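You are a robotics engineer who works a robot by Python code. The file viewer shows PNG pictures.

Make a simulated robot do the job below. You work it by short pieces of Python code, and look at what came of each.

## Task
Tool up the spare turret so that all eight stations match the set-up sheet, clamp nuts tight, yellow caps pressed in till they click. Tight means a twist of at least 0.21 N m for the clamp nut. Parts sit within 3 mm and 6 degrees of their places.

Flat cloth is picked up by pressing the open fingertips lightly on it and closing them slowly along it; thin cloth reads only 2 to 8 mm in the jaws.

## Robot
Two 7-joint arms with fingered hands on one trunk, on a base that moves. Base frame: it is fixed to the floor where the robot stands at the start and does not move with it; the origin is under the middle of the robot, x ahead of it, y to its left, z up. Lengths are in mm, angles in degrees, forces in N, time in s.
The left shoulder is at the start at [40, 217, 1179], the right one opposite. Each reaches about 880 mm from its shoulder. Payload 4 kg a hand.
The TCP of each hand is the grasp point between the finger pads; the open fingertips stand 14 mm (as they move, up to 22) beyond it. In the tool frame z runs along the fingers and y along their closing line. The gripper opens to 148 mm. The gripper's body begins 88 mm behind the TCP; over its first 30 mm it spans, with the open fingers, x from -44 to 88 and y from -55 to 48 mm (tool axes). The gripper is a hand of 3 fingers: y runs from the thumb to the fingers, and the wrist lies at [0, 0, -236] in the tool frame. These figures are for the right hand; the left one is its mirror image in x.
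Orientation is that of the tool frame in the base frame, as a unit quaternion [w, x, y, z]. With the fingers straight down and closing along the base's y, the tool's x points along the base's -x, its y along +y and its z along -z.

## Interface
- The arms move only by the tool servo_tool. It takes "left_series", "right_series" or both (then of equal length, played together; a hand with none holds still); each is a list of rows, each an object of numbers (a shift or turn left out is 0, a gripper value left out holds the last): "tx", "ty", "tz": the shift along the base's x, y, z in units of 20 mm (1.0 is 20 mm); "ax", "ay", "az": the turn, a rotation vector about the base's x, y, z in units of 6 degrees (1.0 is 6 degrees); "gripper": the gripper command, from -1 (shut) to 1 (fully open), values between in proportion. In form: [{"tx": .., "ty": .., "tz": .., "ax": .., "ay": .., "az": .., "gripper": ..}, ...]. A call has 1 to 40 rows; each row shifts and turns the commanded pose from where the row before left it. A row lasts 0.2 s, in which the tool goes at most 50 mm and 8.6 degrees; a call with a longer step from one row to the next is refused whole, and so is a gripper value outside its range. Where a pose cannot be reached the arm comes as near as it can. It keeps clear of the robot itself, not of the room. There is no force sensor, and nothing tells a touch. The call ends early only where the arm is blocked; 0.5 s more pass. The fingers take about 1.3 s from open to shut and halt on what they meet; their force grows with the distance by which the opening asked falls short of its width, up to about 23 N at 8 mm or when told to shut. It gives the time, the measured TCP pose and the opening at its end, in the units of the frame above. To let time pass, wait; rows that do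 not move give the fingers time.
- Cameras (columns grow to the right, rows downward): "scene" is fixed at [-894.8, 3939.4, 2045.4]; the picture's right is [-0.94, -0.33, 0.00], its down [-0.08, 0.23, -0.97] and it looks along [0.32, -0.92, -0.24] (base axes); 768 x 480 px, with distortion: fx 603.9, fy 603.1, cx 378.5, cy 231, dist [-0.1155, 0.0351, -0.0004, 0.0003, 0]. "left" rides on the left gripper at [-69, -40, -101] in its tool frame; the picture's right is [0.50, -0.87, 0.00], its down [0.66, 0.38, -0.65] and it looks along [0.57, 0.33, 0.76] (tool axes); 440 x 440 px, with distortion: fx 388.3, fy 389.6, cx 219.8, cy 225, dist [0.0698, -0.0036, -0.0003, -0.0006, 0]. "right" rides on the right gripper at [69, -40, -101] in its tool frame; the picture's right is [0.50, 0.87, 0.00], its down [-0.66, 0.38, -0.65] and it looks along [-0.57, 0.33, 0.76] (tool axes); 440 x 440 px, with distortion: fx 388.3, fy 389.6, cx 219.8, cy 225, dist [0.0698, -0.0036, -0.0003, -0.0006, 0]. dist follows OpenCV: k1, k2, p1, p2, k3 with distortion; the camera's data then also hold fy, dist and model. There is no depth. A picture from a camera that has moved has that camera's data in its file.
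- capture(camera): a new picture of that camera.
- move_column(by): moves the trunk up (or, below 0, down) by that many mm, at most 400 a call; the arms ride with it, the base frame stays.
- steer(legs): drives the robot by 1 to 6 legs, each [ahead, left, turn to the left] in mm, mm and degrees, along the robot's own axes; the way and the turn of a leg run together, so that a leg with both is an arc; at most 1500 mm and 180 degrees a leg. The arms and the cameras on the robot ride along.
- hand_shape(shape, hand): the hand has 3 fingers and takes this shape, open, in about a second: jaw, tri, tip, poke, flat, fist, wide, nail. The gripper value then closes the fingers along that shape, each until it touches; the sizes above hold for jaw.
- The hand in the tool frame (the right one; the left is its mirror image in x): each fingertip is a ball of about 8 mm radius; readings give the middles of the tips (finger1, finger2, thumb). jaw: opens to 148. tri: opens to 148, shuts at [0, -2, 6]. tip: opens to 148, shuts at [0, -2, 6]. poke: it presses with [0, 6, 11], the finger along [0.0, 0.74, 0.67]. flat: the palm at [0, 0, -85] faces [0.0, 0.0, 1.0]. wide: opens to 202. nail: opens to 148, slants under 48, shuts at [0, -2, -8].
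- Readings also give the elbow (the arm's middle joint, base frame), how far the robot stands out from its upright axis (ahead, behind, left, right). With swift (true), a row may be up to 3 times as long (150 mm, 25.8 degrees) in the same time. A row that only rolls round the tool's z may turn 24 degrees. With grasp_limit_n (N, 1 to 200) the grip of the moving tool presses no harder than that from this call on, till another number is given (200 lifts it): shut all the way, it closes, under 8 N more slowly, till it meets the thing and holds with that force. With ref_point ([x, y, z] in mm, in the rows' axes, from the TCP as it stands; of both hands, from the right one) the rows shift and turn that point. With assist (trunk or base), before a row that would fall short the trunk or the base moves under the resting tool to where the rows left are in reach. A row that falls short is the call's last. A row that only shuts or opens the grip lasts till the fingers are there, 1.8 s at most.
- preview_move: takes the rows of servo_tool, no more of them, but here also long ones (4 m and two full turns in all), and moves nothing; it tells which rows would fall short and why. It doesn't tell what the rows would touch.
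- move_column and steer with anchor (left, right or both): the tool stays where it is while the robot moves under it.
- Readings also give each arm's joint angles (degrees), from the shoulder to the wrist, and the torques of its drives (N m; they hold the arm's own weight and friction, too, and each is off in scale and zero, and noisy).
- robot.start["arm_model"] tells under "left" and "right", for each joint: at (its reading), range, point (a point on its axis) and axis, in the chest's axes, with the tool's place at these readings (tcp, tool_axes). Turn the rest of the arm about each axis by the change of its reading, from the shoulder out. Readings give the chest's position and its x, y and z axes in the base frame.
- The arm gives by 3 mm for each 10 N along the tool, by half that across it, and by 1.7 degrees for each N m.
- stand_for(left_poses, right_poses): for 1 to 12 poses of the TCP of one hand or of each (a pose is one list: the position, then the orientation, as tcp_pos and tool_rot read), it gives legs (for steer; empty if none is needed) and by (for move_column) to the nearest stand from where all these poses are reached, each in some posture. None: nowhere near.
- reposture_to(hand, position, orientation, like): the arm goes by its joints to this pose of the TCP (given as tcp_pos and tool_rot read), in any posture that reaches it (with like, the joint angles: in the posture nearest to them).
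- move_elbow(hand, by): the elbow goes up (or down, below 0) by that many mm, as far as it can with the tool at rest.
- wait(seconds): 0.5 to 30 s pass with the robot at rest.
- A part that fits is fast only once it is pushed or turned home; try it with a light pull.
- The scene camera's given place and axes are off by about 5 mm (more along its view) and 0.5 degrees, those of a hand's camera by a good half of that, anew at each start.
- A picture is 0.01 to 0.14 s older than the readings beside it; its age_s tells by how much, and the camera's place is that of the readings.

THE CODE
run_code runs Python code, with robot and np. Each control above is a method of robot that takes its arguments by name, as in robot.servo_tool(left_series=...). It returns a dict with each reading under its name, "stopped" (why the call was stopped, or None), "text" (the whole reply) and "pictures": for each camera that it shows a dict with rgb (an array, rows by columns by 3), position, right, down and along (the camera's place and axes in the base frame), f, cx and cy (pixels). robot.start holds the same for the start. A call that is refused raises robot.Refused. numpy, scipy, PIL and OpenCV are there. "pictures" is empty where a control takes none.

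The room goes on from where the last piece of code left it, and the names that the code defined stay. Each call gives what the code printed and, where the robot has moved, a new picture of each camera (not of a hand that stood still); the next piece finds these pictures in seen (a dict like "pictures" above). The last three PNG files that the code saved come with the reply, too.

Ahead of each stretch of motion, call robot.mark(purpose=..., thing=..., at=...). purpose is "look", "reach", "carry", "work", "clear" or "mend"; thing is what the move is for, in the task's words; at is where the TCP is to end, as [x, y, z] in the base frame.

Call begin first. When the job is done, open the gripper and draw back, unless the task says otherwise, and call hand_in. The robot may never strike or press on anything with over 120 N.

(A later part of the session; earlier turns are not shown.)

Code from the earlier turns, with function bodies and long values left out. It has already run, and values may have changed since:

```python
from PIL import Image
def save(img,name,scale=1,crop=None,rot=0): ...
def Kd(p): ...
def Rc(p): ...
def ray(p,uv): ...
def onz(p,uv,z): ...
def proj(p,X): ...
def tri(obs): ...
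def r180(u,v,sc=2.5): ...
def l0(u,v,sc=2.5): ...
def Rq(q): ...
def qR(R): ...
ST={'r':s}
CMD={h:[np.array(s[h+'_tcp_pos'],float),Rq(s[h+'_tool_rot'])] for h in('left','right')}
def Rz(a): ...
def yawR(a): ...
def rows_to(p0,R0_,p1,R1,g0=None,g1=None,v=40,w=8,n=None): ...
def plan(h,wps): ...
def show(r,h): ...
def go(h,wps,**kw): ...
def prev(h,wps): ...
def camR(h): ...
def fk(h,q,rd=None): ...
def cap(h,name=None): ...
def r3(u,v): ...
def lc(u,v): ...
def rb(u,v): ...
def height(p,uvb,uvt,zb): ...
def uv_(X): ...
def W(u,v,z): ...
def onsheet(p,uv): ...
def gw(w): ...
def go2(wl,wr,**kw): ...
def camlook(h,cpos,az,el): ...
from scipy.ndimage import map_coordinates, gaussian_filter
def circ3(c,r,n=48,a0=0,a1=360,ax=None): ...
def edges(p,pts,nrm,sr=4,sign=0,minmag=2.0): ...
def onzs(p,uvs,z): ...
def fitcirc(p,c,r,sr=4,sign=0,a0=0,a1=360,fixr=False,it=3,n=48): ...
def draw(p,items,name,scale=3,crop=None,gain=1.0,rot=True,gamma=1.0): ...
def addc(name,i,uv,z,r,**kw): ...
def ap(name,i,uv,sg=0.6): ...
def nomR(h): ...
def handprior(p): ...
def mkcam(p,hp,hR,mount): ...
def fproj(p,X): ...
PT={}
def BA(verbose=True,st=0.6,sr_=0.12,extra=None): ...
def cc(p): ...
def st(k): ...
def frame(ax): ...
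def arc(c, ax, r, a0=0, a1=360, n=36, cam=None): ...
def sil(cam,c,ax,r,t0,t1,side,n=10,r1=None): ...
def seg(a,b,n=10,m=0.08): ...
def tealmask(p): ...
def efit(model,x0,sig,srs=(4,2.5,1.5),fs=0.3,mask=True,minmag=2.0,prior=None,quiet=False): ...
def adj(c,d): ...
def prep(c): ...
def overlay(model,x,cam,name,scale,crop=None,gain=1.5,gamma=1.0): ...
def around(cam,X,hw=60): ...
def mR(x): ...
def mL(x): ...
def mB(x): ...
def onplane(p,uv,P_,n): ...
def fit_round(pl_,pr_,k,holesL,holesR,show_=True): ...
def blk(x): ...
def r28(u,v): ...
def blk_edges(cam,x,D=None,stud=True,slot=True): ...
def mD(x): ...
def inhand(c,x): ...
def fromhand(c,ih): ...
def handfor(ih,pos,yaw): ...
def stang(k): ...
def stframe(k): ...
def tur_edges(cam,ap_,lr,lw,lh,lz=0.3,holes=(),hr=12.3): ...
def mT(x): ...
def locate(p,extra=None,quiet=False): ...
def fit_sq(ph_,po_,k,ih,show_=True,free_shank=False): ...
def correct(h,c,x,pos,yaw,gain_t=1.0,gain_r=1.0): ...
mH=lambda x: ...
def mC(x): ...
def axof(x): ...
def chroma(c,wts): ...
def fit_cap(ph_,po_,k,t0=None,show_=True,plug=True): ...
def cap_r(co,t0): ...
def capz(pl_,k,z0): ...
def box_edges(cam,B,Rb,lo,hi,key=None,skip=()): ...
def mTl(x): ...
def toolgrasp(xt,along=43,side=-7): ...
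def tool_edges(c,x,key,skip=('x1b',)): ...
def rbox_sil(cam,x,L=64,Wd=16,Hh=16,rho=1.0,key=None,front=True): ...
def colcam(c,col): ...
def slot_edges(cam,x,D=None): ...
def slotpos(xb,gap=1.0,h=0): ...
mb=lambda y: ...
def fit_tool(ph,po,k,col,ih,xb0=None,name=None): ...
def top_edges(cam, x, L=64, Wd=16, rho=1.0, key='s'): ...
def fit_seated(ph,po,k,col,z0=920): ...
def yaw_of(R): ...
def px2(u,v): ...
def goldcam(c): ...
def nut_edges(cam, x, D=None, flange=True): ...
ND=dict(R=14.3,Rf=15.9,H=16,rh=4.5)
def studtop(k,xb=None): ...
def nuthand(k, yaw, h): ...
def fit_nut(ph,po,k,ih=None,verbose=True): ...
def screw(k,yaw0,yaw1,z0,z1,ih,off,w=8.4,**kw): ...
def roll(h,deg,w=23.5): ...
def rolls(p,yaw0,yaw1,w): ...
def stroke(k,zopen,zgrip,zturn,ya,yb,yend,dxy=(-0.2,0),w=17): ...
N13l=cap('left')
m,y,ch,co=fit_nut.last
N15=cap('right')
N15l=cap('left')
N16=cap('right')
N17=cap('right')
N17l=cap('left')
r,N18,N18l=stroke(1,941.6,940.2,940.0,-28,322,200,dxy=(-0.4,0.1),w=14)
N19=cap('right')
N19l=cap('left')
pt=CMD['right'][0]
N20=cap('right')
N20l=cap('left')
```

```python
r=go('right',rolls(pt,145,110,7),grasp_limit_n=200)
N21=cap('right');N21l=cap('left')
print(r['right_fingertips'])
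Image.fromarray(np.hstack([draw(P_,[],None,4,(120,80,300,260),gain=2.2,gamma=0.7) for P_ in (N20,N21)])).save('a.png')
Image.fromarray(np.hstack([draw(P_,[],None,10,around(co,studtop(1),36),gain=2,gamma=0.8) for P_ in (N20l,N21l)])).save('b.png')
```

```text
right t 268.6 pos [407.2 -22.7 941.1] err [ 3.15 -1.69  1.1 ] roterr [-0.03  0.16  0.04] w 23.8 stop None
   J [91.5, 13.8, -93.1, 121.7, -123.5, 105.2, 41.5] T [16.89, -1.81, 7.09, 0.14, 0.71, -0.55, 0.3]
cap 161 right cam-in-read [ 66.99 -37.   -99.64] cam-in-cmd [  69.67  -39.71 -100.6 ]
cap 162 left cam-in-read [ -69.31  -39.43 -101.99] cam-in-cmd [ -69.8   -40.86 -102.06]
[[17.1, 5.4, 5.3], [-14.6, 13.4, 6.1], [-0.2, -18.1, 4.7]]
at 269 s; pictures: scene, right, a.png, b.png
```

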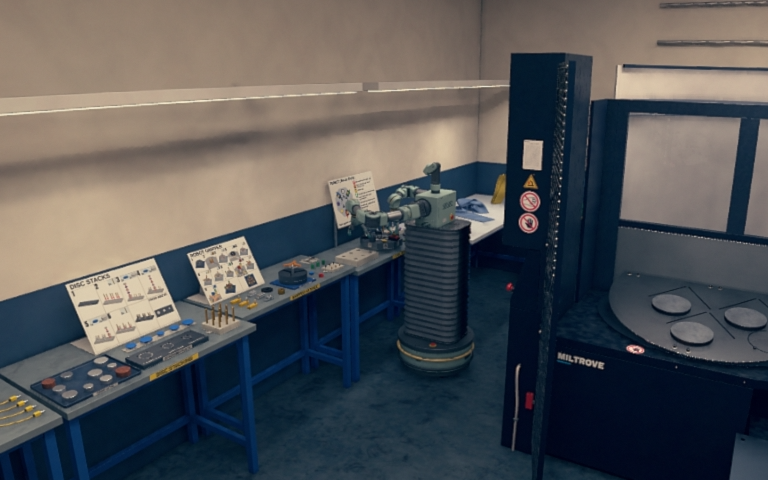

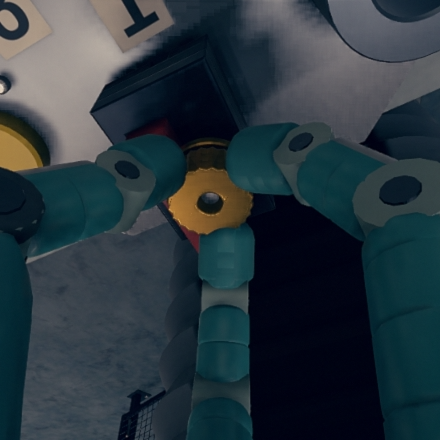

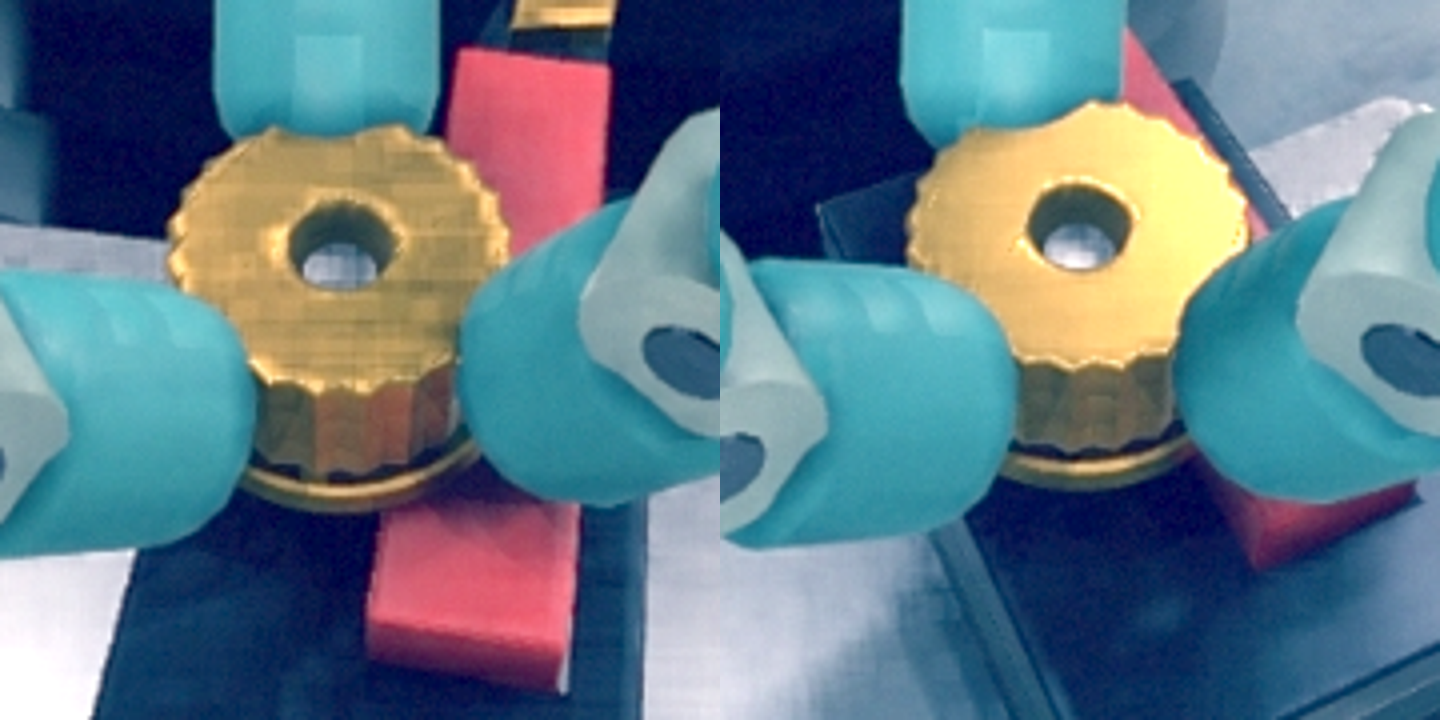

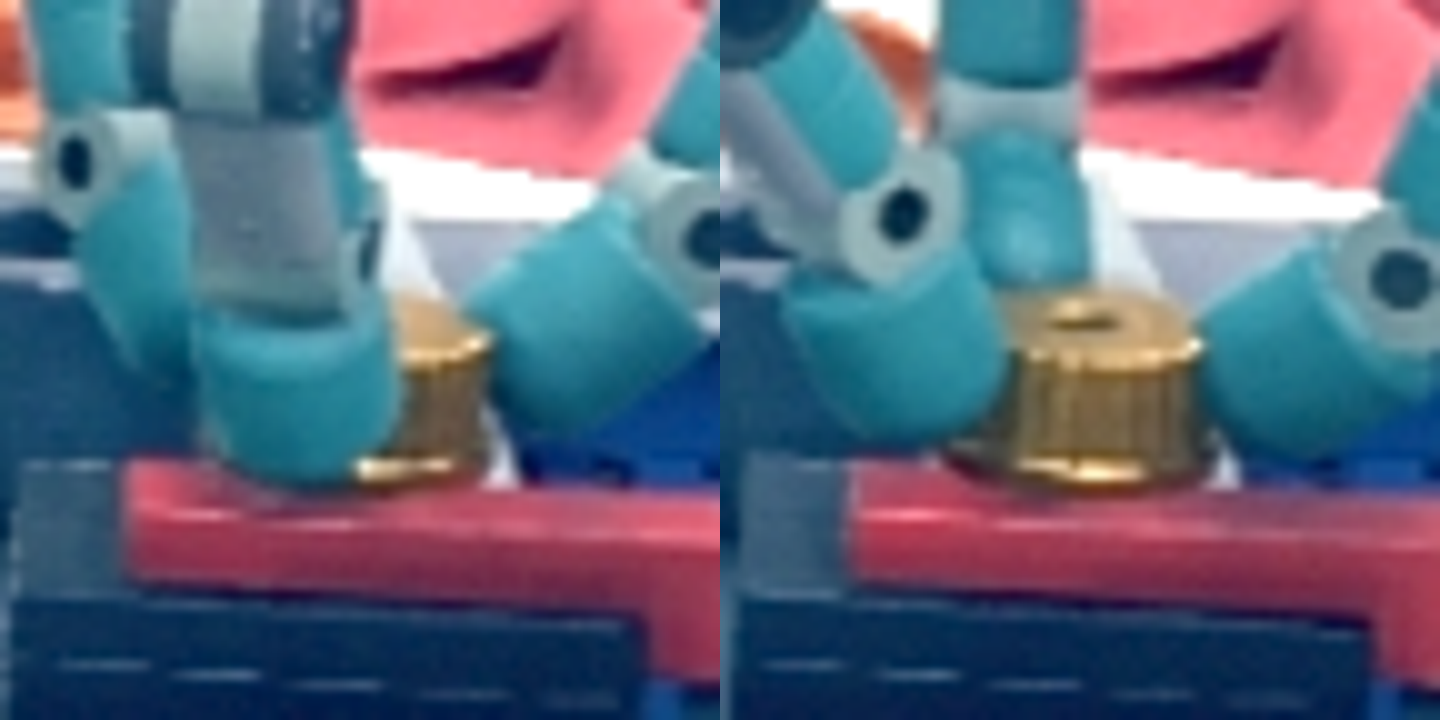

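```python
def t7(n=3):
    v=[]
    for i in range(n):
        r_=robot.wait(seconds=0.5); v.append(r_['right_joint torques'][6]); ST['r']=r_
    print('T7',v,round(np.mean(v),3),r_['right_fingertips']); return v
t7(2)
r=go('right',rolls(pt,110,92,6))
t7(2)
N22=cap('right');N22l=cap('left')
Image.fromarray(np.hstack([draw(P_,[],None,4,(120,80,300,260),gain=2.2,gamma=0.7) for P_ in (N21,N22)])).save('a.png')
Image.fromarray(np.hstack([draw(P_,[],None,10,around(co,studtop(1),36),gain=2,gamma=0.8) for P_ in (N21l,N22l)])).save('b.png')
```

```text
T7 [0.29, -0.01] 0.14 [[-14.5, 9.5, -10.5], [-9.4, -9.8, -4.0], [0.4, -13.1, 3.2]]
right t 271.1 pos [412.2 -17.6 946.3] err [8.15 3.41 6.3 ] roterr [ 0.58 -0.72 -0.22] w 1.1 stop None
   J [89.9, 13.7, -90.4, 121.3, -126.2, 108.3, 58.0] T [11.48, -0.11, 0.94, 3.08, 3.44, 2.29, -0.01]
T7 [0.01, 0.03] 0.02 [[-5.9, 1.9, -1.1], [-7.0, -8.1, 2.6], [-0.2, -8.9, 6.0]]
cap 163 right cam-in-read [ 67.45 -38.8  -98.63] cam-in-cmd [  65.02  -45.51 -105.  ]
cap 164 left cam-in-read [ -67.81  -38.81 -103.37] cam-in-cmd [ -69.48  -40.68 -102.65]
at 272 s; pictures: scene, right, a.png, b.png
```

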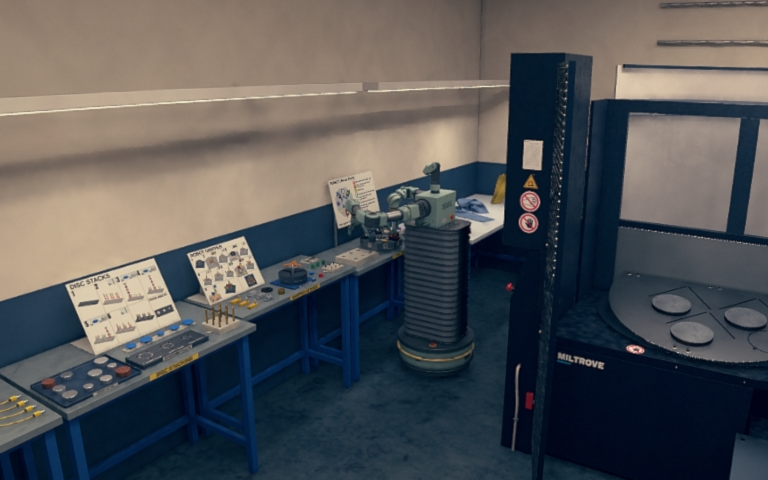

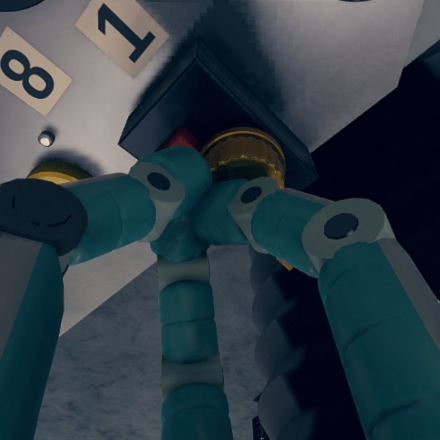

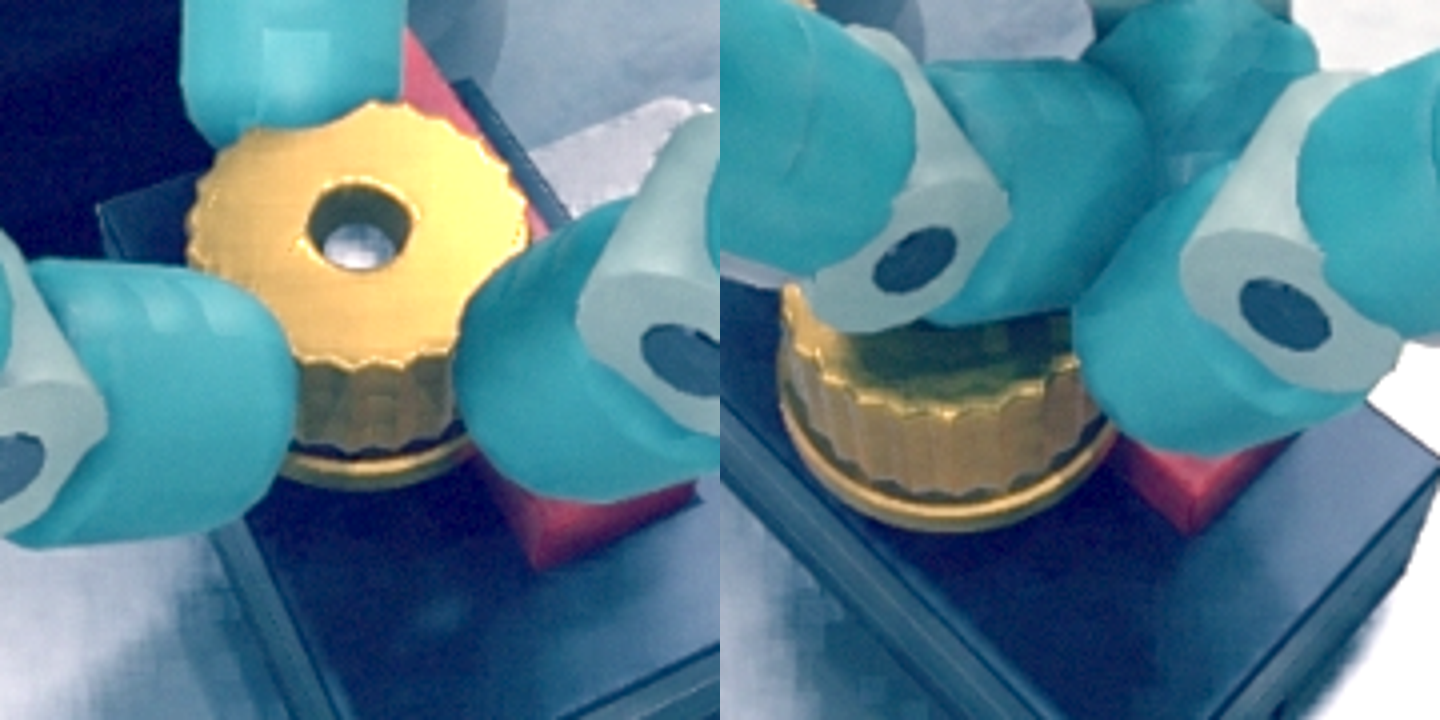

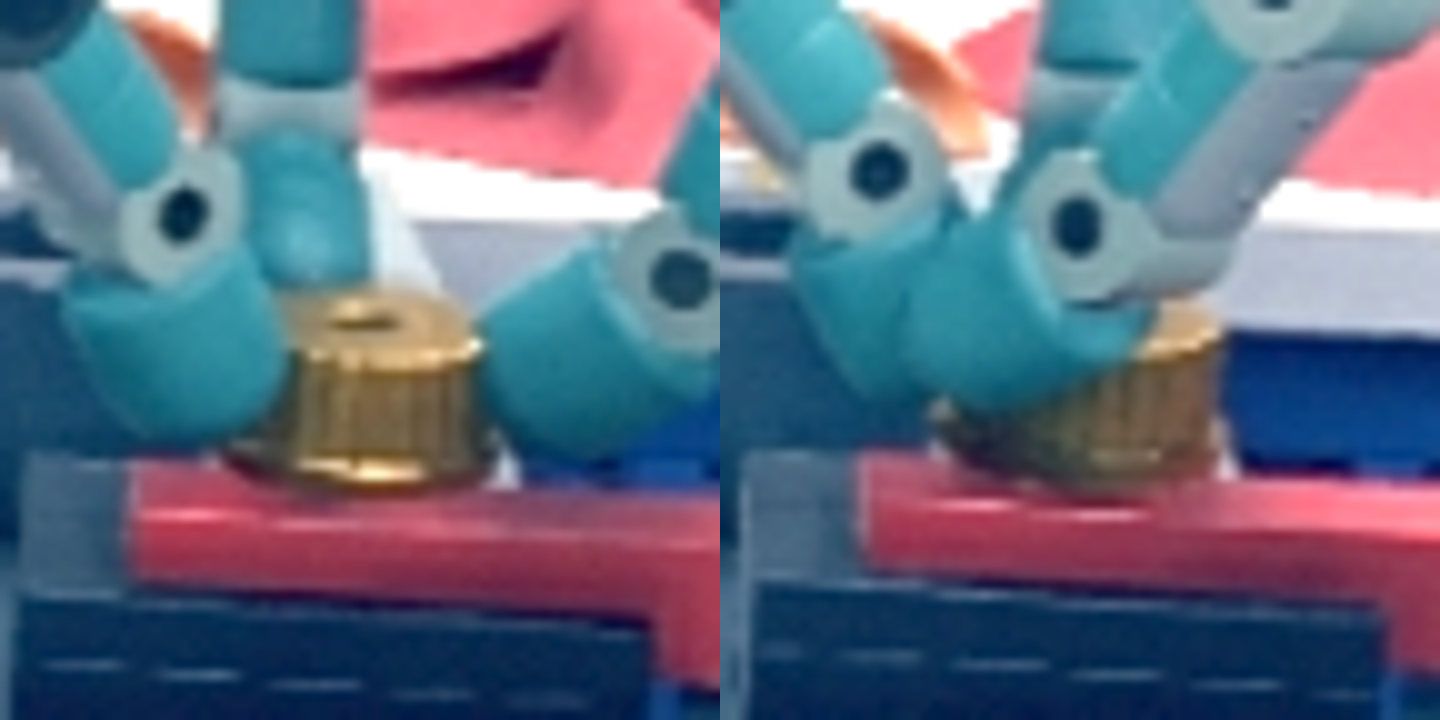

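```python
robot.mark(purpose='mend',thing='fingers slipped off the clamp nut of station 1',at=[float(v) for v in pt+[0,0,3]])
r=go('right',[dict(p=pt+[4,2,9],n=1),dict(p=pt+[2,1,9],g=gw(40),n=2),dict(p=pt+[0,0,5],n=2)],grasp_limit_n=17)
N23=cap('right');N23l=cap('left')
c,xn,d=fit_nut(N23,N23l,1,ih=[0,0,9])
m,y,ch,co=fit_nut.last
overlay(m,y,ch,'a.png',4,(100,0,340,260),gain=2.2,gamma=0.7)
Image.fromarray(np.hstack([draw(P_,[],None,10,around(co,studtop(1)-[0,0,15],42),gain=2,gamma=0.8) for P_ in (N18l,N23l)])).save('b.png')
```

```text
right t 273.5 pos [405.7 -21.7 946.5] err [ 1.65 -0.69  1.5 ] roterr [-0.24  0.08  0.11] w 38.8 stop None
   J [90.1, 13.8, -90.5, 121.7, -125.3, 108.9, 57.8] T [16.76, 0.04, 5.59, -0.19, 0.0, -0.19, 0.0]
cap 165 right cam-in-read [ 68.33 -36.98 -99.87] cam-in-cmd [  68.59  -38.88 -101.6 ]
cap 166 left cam-in-read [ -67.92  -38.75 -101.17] cam-in-cmd [ -69.4   -39.9  -101.77]
  fit n/med [(11, 0.04, 0.17), (11, -0.07, 0.13), 0, (11, -0.03, 0.19), 0, 0, (6, 0.09, 0.38), (6, 0.14, 0.14), 0, (13, -0.08, 0.34), (20, -0.0, 0.13), (11, -0.28, 0.33), 0, (5, 0.37, 0.37), (12, 0.11, 0.17)]
camadj [ 0.57 -0.01  0.33 -0.03 -0.   -0.16] inhand [ 0.74  0.76 10.87] tilt [ 1.42 -0.38] sd [0.14 0.15 0.13] [0.12 0.08 0.17 0.44 0.45]
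bottom - stud top [ -0.8   -0.84 -13.06] top [404.05 -22.06 935.5 ] hand-cmd [ 0.74 -0.25  1.36]
at 273 s; pictures: scene, right, a.png, b.png
```

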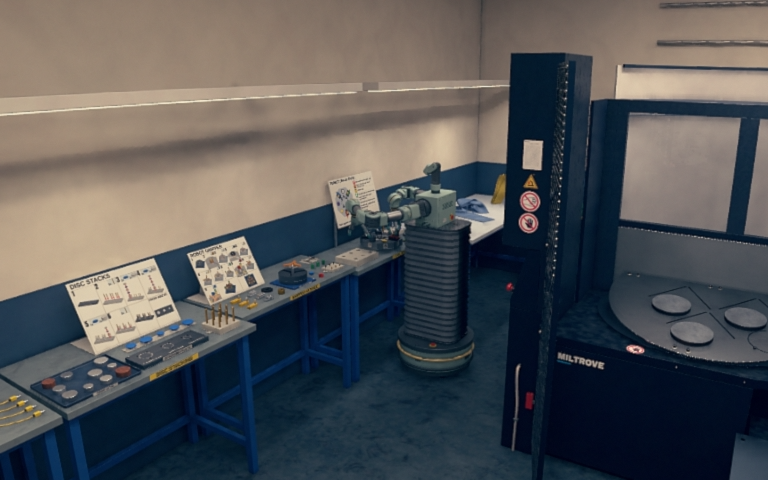

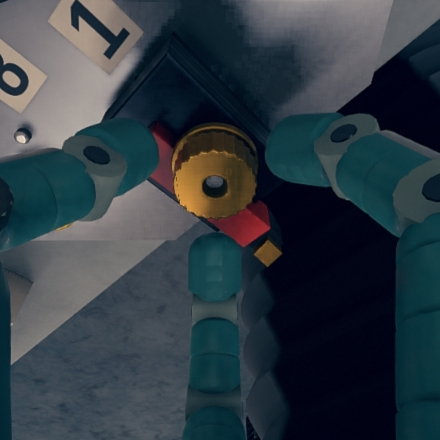

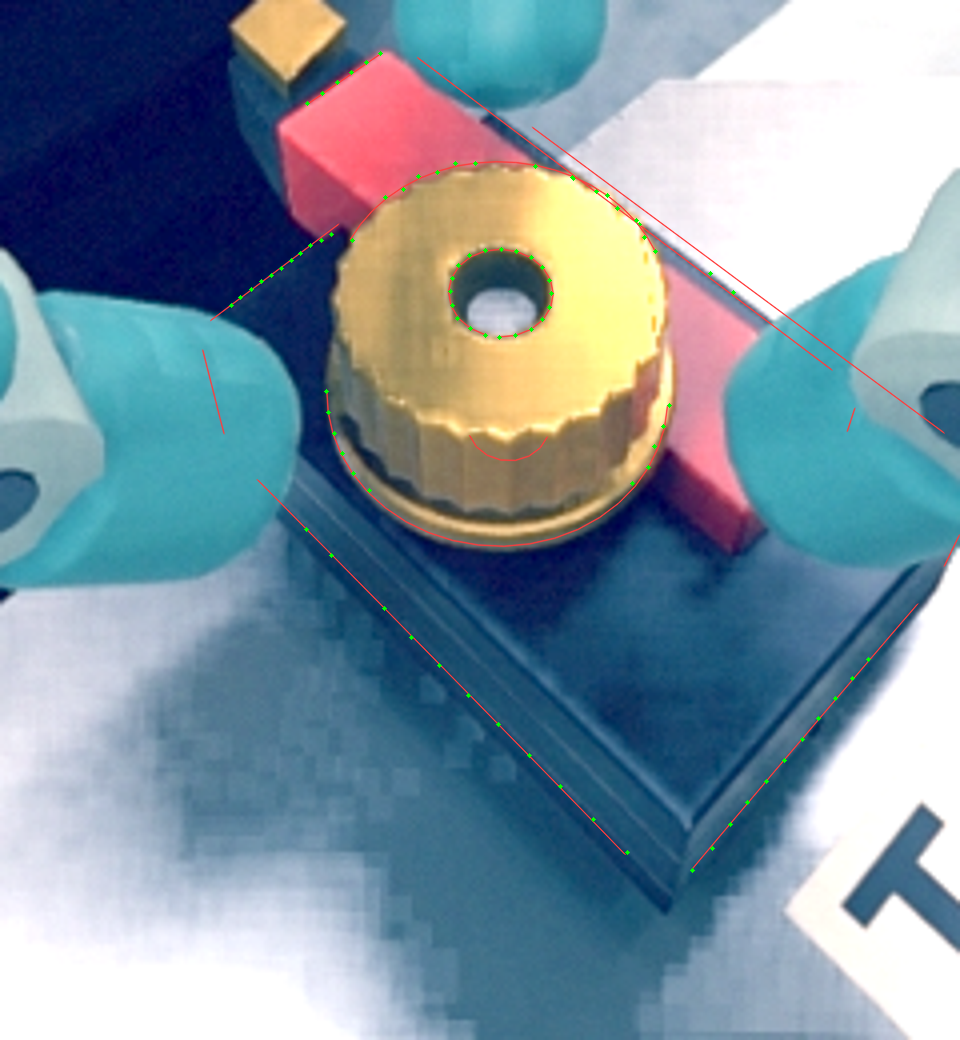

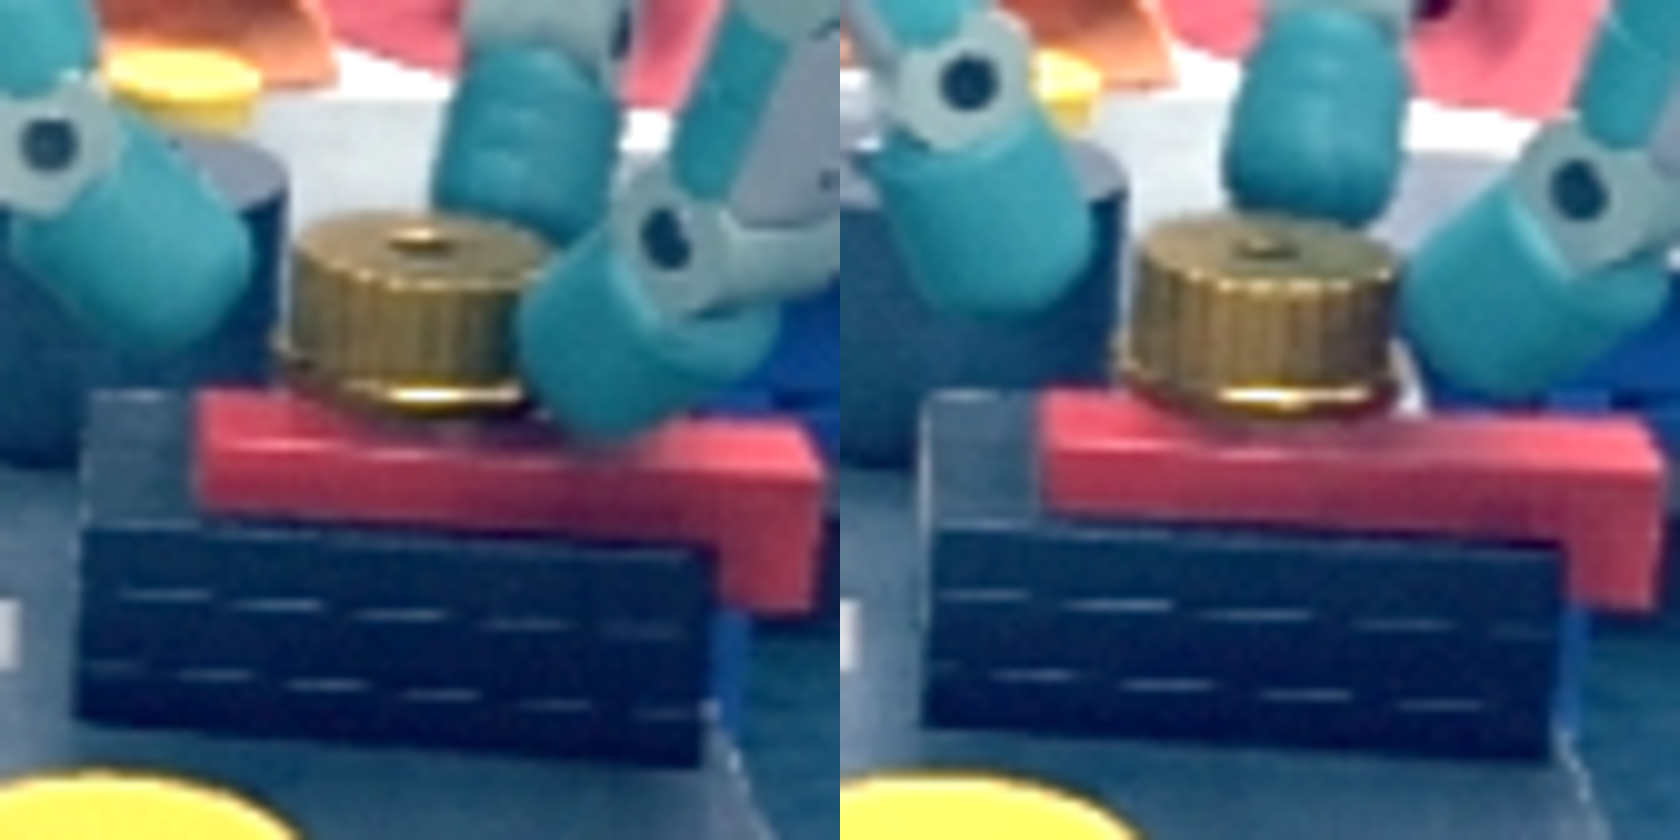

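```python
pg=np.r_[CMD['right'][0][:2]+(xn[:2]-c['hp'][:2])*0.7,938.9]
robot.mark(purpose='work',thing='confirm the clamp nut of station 1 is tight',at=[float(v) for v in pg])
r=go('right',[dict(p=pg,n=2),dict(p=pg,g=-1,n=1)],grasp_limit_n=19)
print(r['right_fingertips']); Na=cap('right')
pt=pg-[0,0,1.2]
r=go('right',[dict(p=pt,R=yawR(86),n=1)]+rolls(pt,86,68,6)); print(r['right_fingertips'])
Nb=cap('right')
r=go('right',[dict(p=pt+[0,0,1],R=yawR(74),g=gw(28),n=1),dict(p=pt+[0,0,5],g=gw(40),n=2)])
N24=cap('right');N24l=cap('left')
Image.fromarray(np.hstack([draw(P_,[],None,3.5,(120,80,300,260),gain=2.2,gamma=0.7) for P_ in (Na,Nb,N24)])).save('a.png')
Image.fromarray(np.hstack([draw(P_,[],None,10,around(co,studtop(1)-[0,0,15],42),gain=2,gamma=0.8) for P_ in (N23l,N24l)])).save('b.png')
```

```text
right t 275.8 pos [406.3 -22.8 939.3] err [ 2.77 -1.23  0.4 ] roterr [-0.08  0.08 -0.06] w 22.2 stop None
   J [89.4, 13.9, -91.1, 121.8, -126.1, 108.4, 58.1] T [16.25, -1.02, 5.41, 0.54, 0.61, 0.01, -0.09]
[[16.8, 9.8, 5.3], [-16.6, 8.4, 5.8], [-0.4, -19.4, 6.1]]
cap 167 right cam-in-read [  66.73  -36.72 -100.96] cam-in-cmd [  67.95  -39.52 -101.4 ]
right t 277.2 pos [405.4 -21.3 939.3] err [1.87 0.27 1.6 ] roterr [0.   0.   0.14] w 22.1 stop None
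   J [86.6, 13.8, -88.2, 121.8, -129.7, 113.1, 79.4] T [16.06, -0.58, 5.49, 0.76, 0.83, 0.33, 0.2]
[[18.4, 6.1, 5.5], [-13.6, 13.2, 4.4], [0.6, -18.6, 6.3]]
cap 168 right cam-in-read [  67.61  -38.54 -100.4 ] cam-in-cmd [  66.56  -40.34 -102.  ]
right t 278.5 pos [404.5 -20.4 943.2] err [0.97 1.17 0.5 ] roterr [-0.02 -0.16 -0.1 ] w 40.9 stop None
   J [87.7, 13.9, -88.6, 122.1, -128.3, 112.1, 74.5] T [17.22, -0.05, 5.61, -0.13, 0.07, -0.17, -0.07]
cap 169 right cam-in-read [ 68.84 -37.86 -99.92] cam-in-cmd [  67.55  -38.07 -100.5 ]
cap 170 left cam-in-read [ -67.99  -38.79 -101.22] cam-in-cmd [ -69.74  -40.17 -102.04]
at 278 s; pictures: scene, right, a.png, b.png
```

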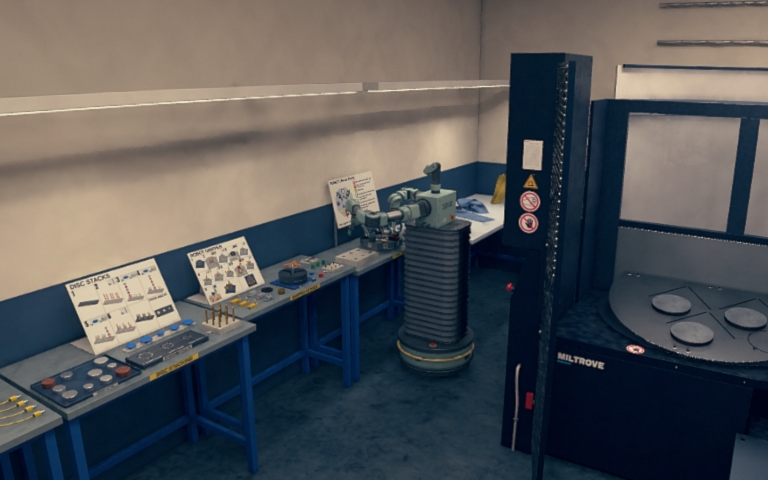

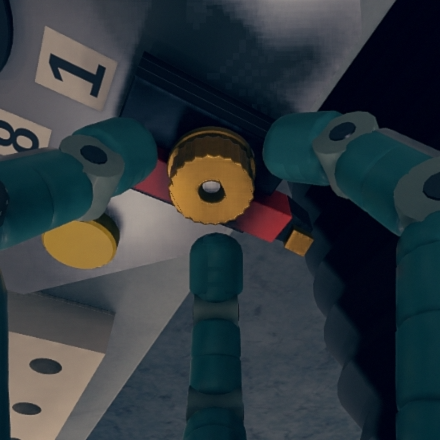

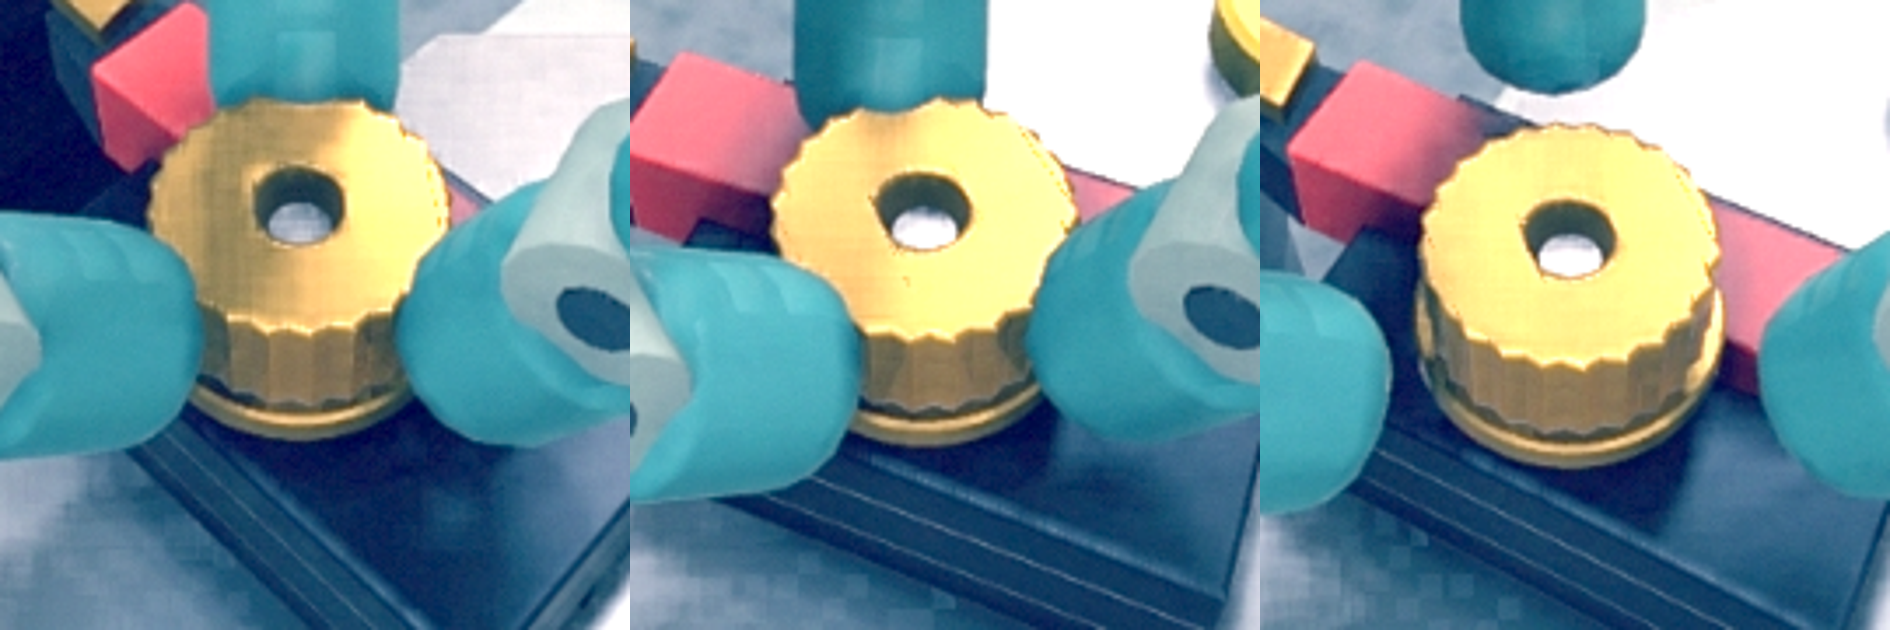

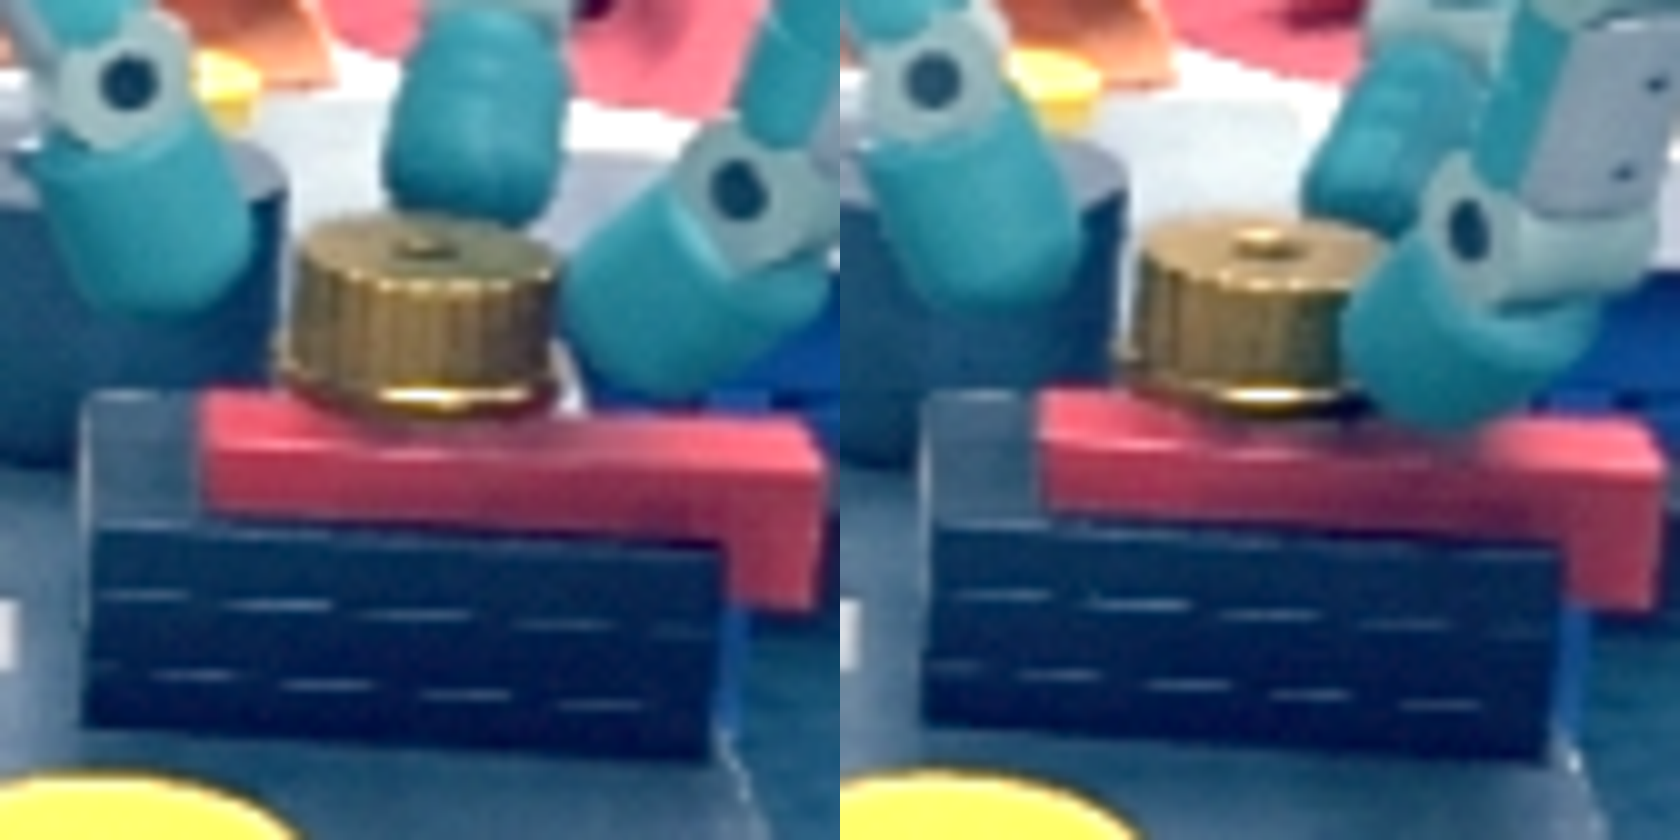

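```python
from scipy.ndimage import map_coordinates
def nutfit1(P_,z=935.7):
    ch=prep(cc(P_)); cg=goldcam(ch)
    def m(y): return nut_edges(cg,np.r_[y,0,0],dict(ND,H=15.2))
    x0=ch['hp']-[0,0,0]; x0[2]=z
    y,sd=efit(m,x0,[2,2,.7],srs=(7,3,1.5),quiet=True); return ch,y
def knurl(P_,z=935.7,N=None,show=False):
    ch,t=nutfit1(P_,z)
    az0=np.degrees(np.arctan2(*(ch['position']-t)[[1,0]]))
    a=np.radians(az0+np.linspace(-180,180,721)[:-1]); rr=np.linspace(12,16,33)
    Pw=t+np.stack([np.outer(rr,np.cos(a)),np.outer(rr,np.sin(a)),np.zeros((len(rr),len(a)))],-1)
    q=fproj(ch,Pw.reshape(-1,3)); im=np.stack([map_coordinates(ch['rgb'][...,k].astype(float),[q[:,1],q[:,0]],order=3) for k in range(3)],-1).reshape(len(rr),len(a),3)
    g=(im[...,0]-im[...,2]+0.5*im[...,1]); prof=g[12:24].mean(0); prof=prof-gaussian_filter(prof,20,mode='wrap')
    w=(abs(np.degrees(a)-az0)<28)|(abs(np.degrees(a)-az0)>105)*(abs(np.degrees(a)-az0)<150)
    out={}
    for n in (range(18,28) if N is None else [N]):
        z_=np.sum(prof*w*np.exp(1j*n*a))/w.sum(); out[n]=(round(abs(z_),2),round(np.degrees(np.angle(z_))/n%(360/n),2))
    return out,im
for nm in ('N23','Na','Nb','N24'):
    o,im=knurl(globals()[nm]); print(nm,o)
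Image.fromarray(np.clip(np.vstack([knurl(globals()[nm])[1] for nm in ('N23','Na','Nb','N24')])*1.6,0,255).astype(np.uint8)).resize((1440,528)).save('a.png')
```

```text
N23 {18: (np.float64(5.44), np.float64(1.37)), 19: (np.float64(2.95), np.float64(1.12)), 20: (np.float64(3.66), np.float64(8.08)), 21: (np.float64(8.09), np.float64(10.92)), 22: (np.float64(3.32), np.float64(10.67)), 23: (np.float64(3.18), np.float64(1.36)), 24: (np.float64(8.41), np.float64(3.23)), 25: (np.float64(2.65), np.float64(3.24)), 26: (np.float64(3.06), np.float64(9.66)), 27: (np.float64(6.48), np.float64(10.59))}
Na {18: (np.float64(4.67), np.float64(1.42)), 19: (np.float64(2.8), np.float64(4.72)), 20: (np.float64(4.26), np.float64(9.7)), 21: (np.float64(6.28), np.float64(12.28)), 22: (np.float64(3.78), np.float64(12.6)), 23: (np.float64(4.51), np.float64(3.05)), 24: (np.float64(8.2), np.float64(4.86)), 25: (np.float64(2.05), np.float64(3.44)), 26: (np.float64(4.11), np.float64(11.09)), 27: (np.float64(6.63), np.float64(11.84))}
Nb {18: (np.float64(3.33), np.float64(19.28)), 19: (np.float64(4.57), np.float64(1.16)), 20: (np.float64(3.24), np.float64(7.81)), 21: (np.float64(2.36), np.float64(14.5)), 22: (np.float64(5.62), np.float64(8.0)), 23: (np.float64(3.33), np.float64(9.45)), 24: (np.float64(7.04), np.float64(2.06)), 25: (np.float64(4.83), np.float64(12.16)), 26: (np.float64(3.41), np.float64(11.31)), 27: (np.float64(6.31), np.float64(6.03))}
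N24 {18: (np.float64(2.25), np.float64(2.64)), 19: (np.float64(3.75), np.float64(2.49)), 20: (np.float64(3.04), np.float64(7.2)), 21: (np.float64(4.37), np.float64(12.75)), 22: (np.float64(4.47), np.float64(8.74)), 23: (np.float64(2.27), np.float64(10.14)), 24: (np.float64(8.19), np.float64(2.21)), 25: (np.float64(3.12), np.float64(12.54)), 26: (np.float64(3.13), np.float64(11.48)), 27: (np.float64(6.7), np.float64(6.88))}
at 278 s; pictures: a.png
```

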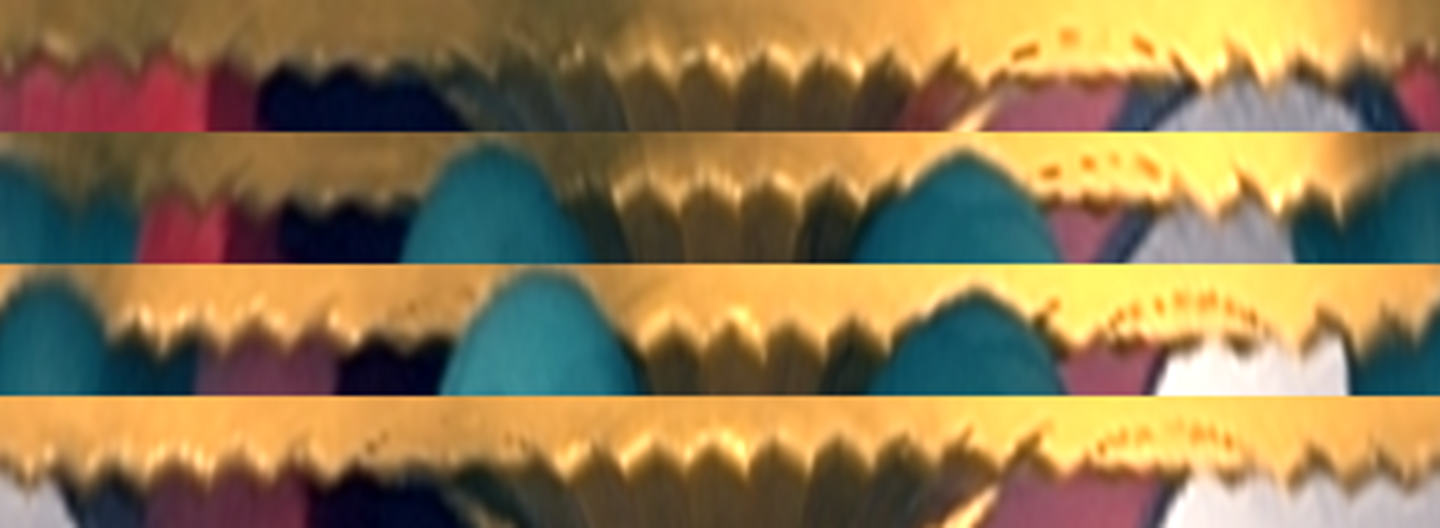

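```python
for nm in ('N14','N15','N16','N17','N18','N19','N20','N21','N23'):
    P_=globals()[nm]; o,im=knurl(P_,z=936.2,N=24); yw=yaw_of(P_['rot']); t=P_['tips']
    print(nm,'yaw %.1f'%yw,'world phase',o[24],'phase in hand %.1f'%((o[24][1]-yw)%15),'finger defl %.1f %.1f'%(30-np.degrees(np.arctan2(t[0,1],t[0,0])),150-np.degrees(np.arctan2(t[1,1],t[1,0]))))
```

```text
N14 yaw -37.9 world phase (np.float64(5.5), np.float64(0.84)) phase in hand 8.8 finger defl -2.1 -0.7
N15 yaw 150.0 world phase (np.float64(6.52), np.float64(7.61)) phase in hand 7.6 finger defl -0.1 1.0
N16 yaw 65.1 world phase (np.float64(8.11), np.float64(11.65)) phase in hand 6.6 finger defl -4.6 -0.8
N17 yaw -27.9 world phase (np.float64(5.91), np.float64(9.21)) phase in hand 7.1 finger defl 0.1 -0.8
N18 yaw -38.2 world phase (np.float64(6.47), np.float64(8.75)) phase in hand 1.9 finger defl 1.0 -0.6
N19 yaw -160.1 world phase (np.float64(3.14), np.float64(2.0)) phase in hand 12.1 finger defl 1.5 3.9
N20 yaw 145.1 world phase (np.float64(5.7), np.float64(1.17)) phase in hand 6.1 finger defl 8.8 2.8
N21 yaw 110.0 world phase (np.float64(7.22), np.float64(1.18)) phase in hand 11.1 finger defl 12.5 12.5
N23 yaw 92.1 world phase (np.float64(8.41), np.float64(3.46)) phase in hand 1.4 finger defl 0.7 -1.0
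at 278 s; pictures: none, as the robot has not moved
```

```python
it=[]
P_=N15; cl=locate(N15l,quiet=True); hp=P_['tcp']; Rr=P_['rot']; er=Rr.apply([69,-40,0]);er/=np.linalg.norm(er)
for rad in (80,90,100,110,120):
    it.append(('l',fproj(cl,np.array([hp+er*rad+[0,0,z] for z in np.linspace(60,200,8)])),(255,60,60)))
for z in (80,100,120,140,160):
    it.append(('l',fproj(cl,np.array([hp+er*rad+[0,0,z] for rad in np.linspace(40,130,8)])),(60,255,60)))
draw(cl,it,'a.png',6,around(cl,hp+er*70+[0,0,110],80),gain=1.6)
P_=N20;cl2=locate(N19l,quiet=True); draw(cl2,[],'b.png',2.2,gain=1.6)
```

```text
at 278 s; pictures: a.png, b.png
```

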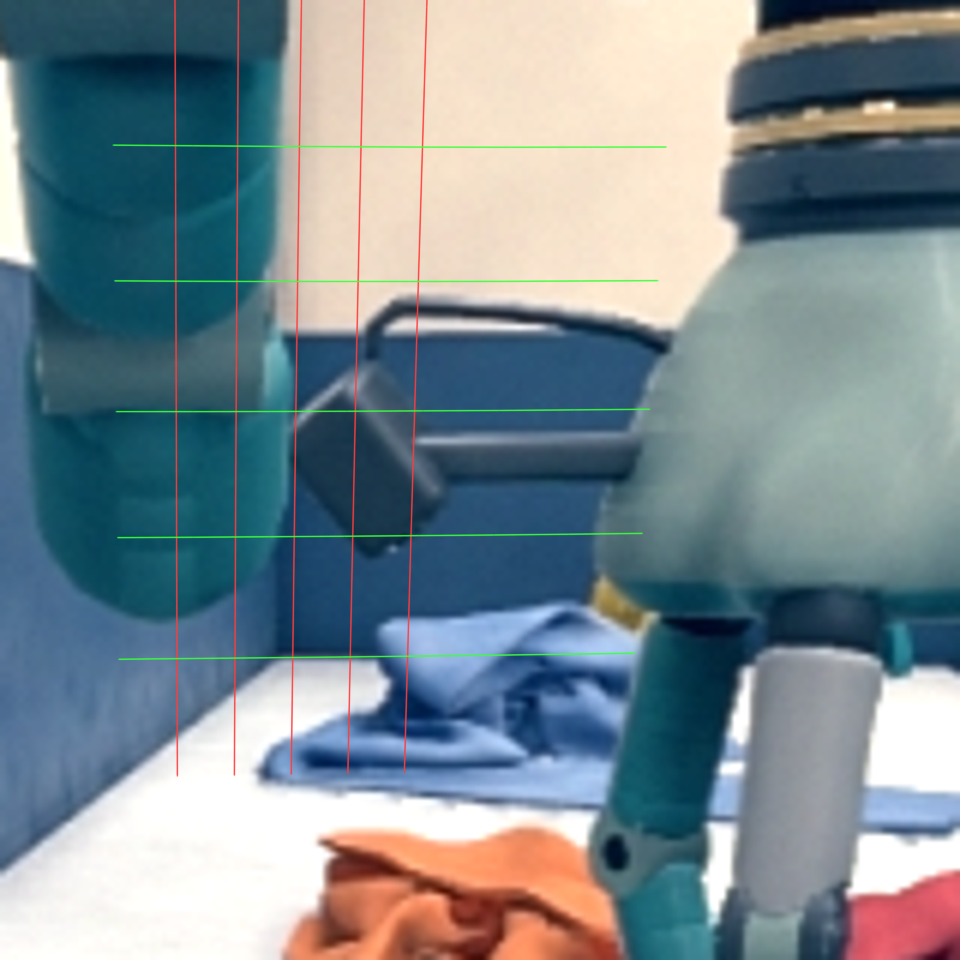

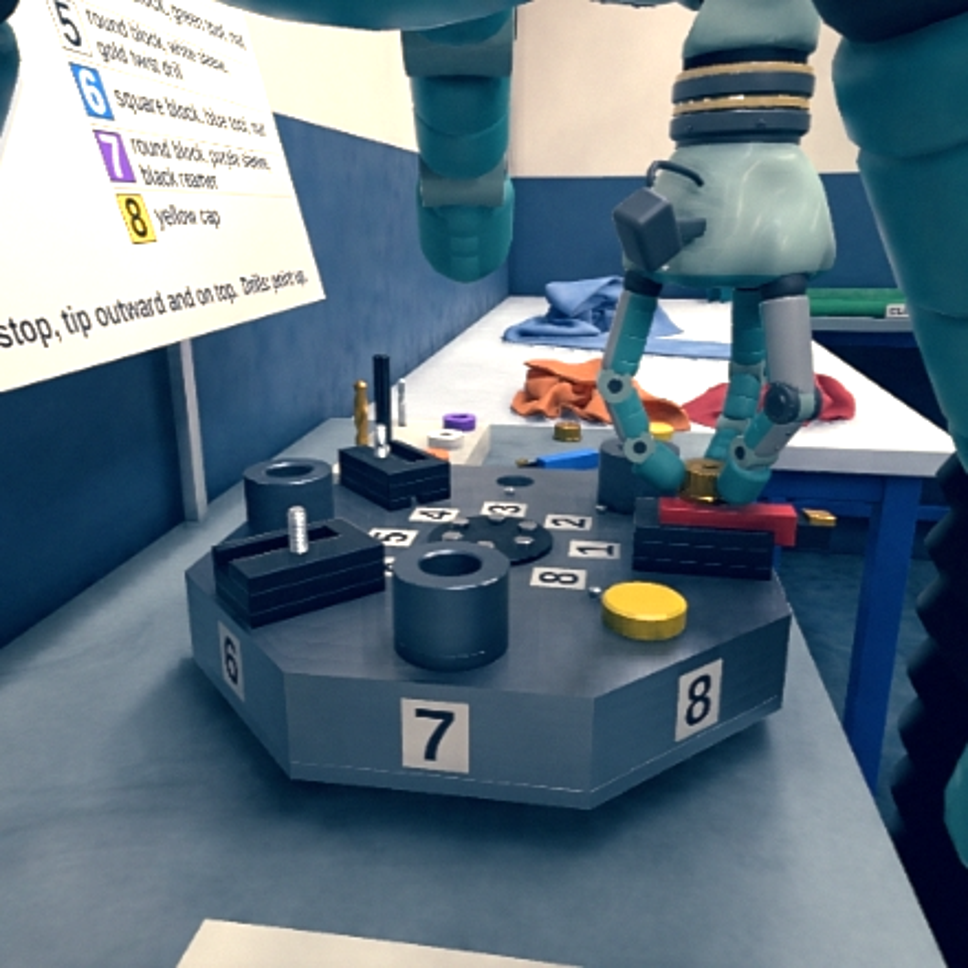

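```python
it=[('p',fproj(cl2,np.array([PT[k] for k in ('sheet_br','8bl','8tr','top.','up.')])),(255,0,0))]
for Vv in (-192,):
    it.append(('l',fproj(cl2,np.array([W(686.5+0.25*(z-983),Vv,z) for z in np.linspace(983,1200,10)])),(0,200,0)))
draw(cl2,it,'a.png',5,(270,250,440,440),gain=1.2)
for k in (1,4,6): print(k,uv_(studtop(k)))
```

```text
1 [398.46  72.5  932.57]
4 [591.54  -0.68 932.65]
6 [586.61 157.15 932.94]
at 278 s; pictures: a.png
```

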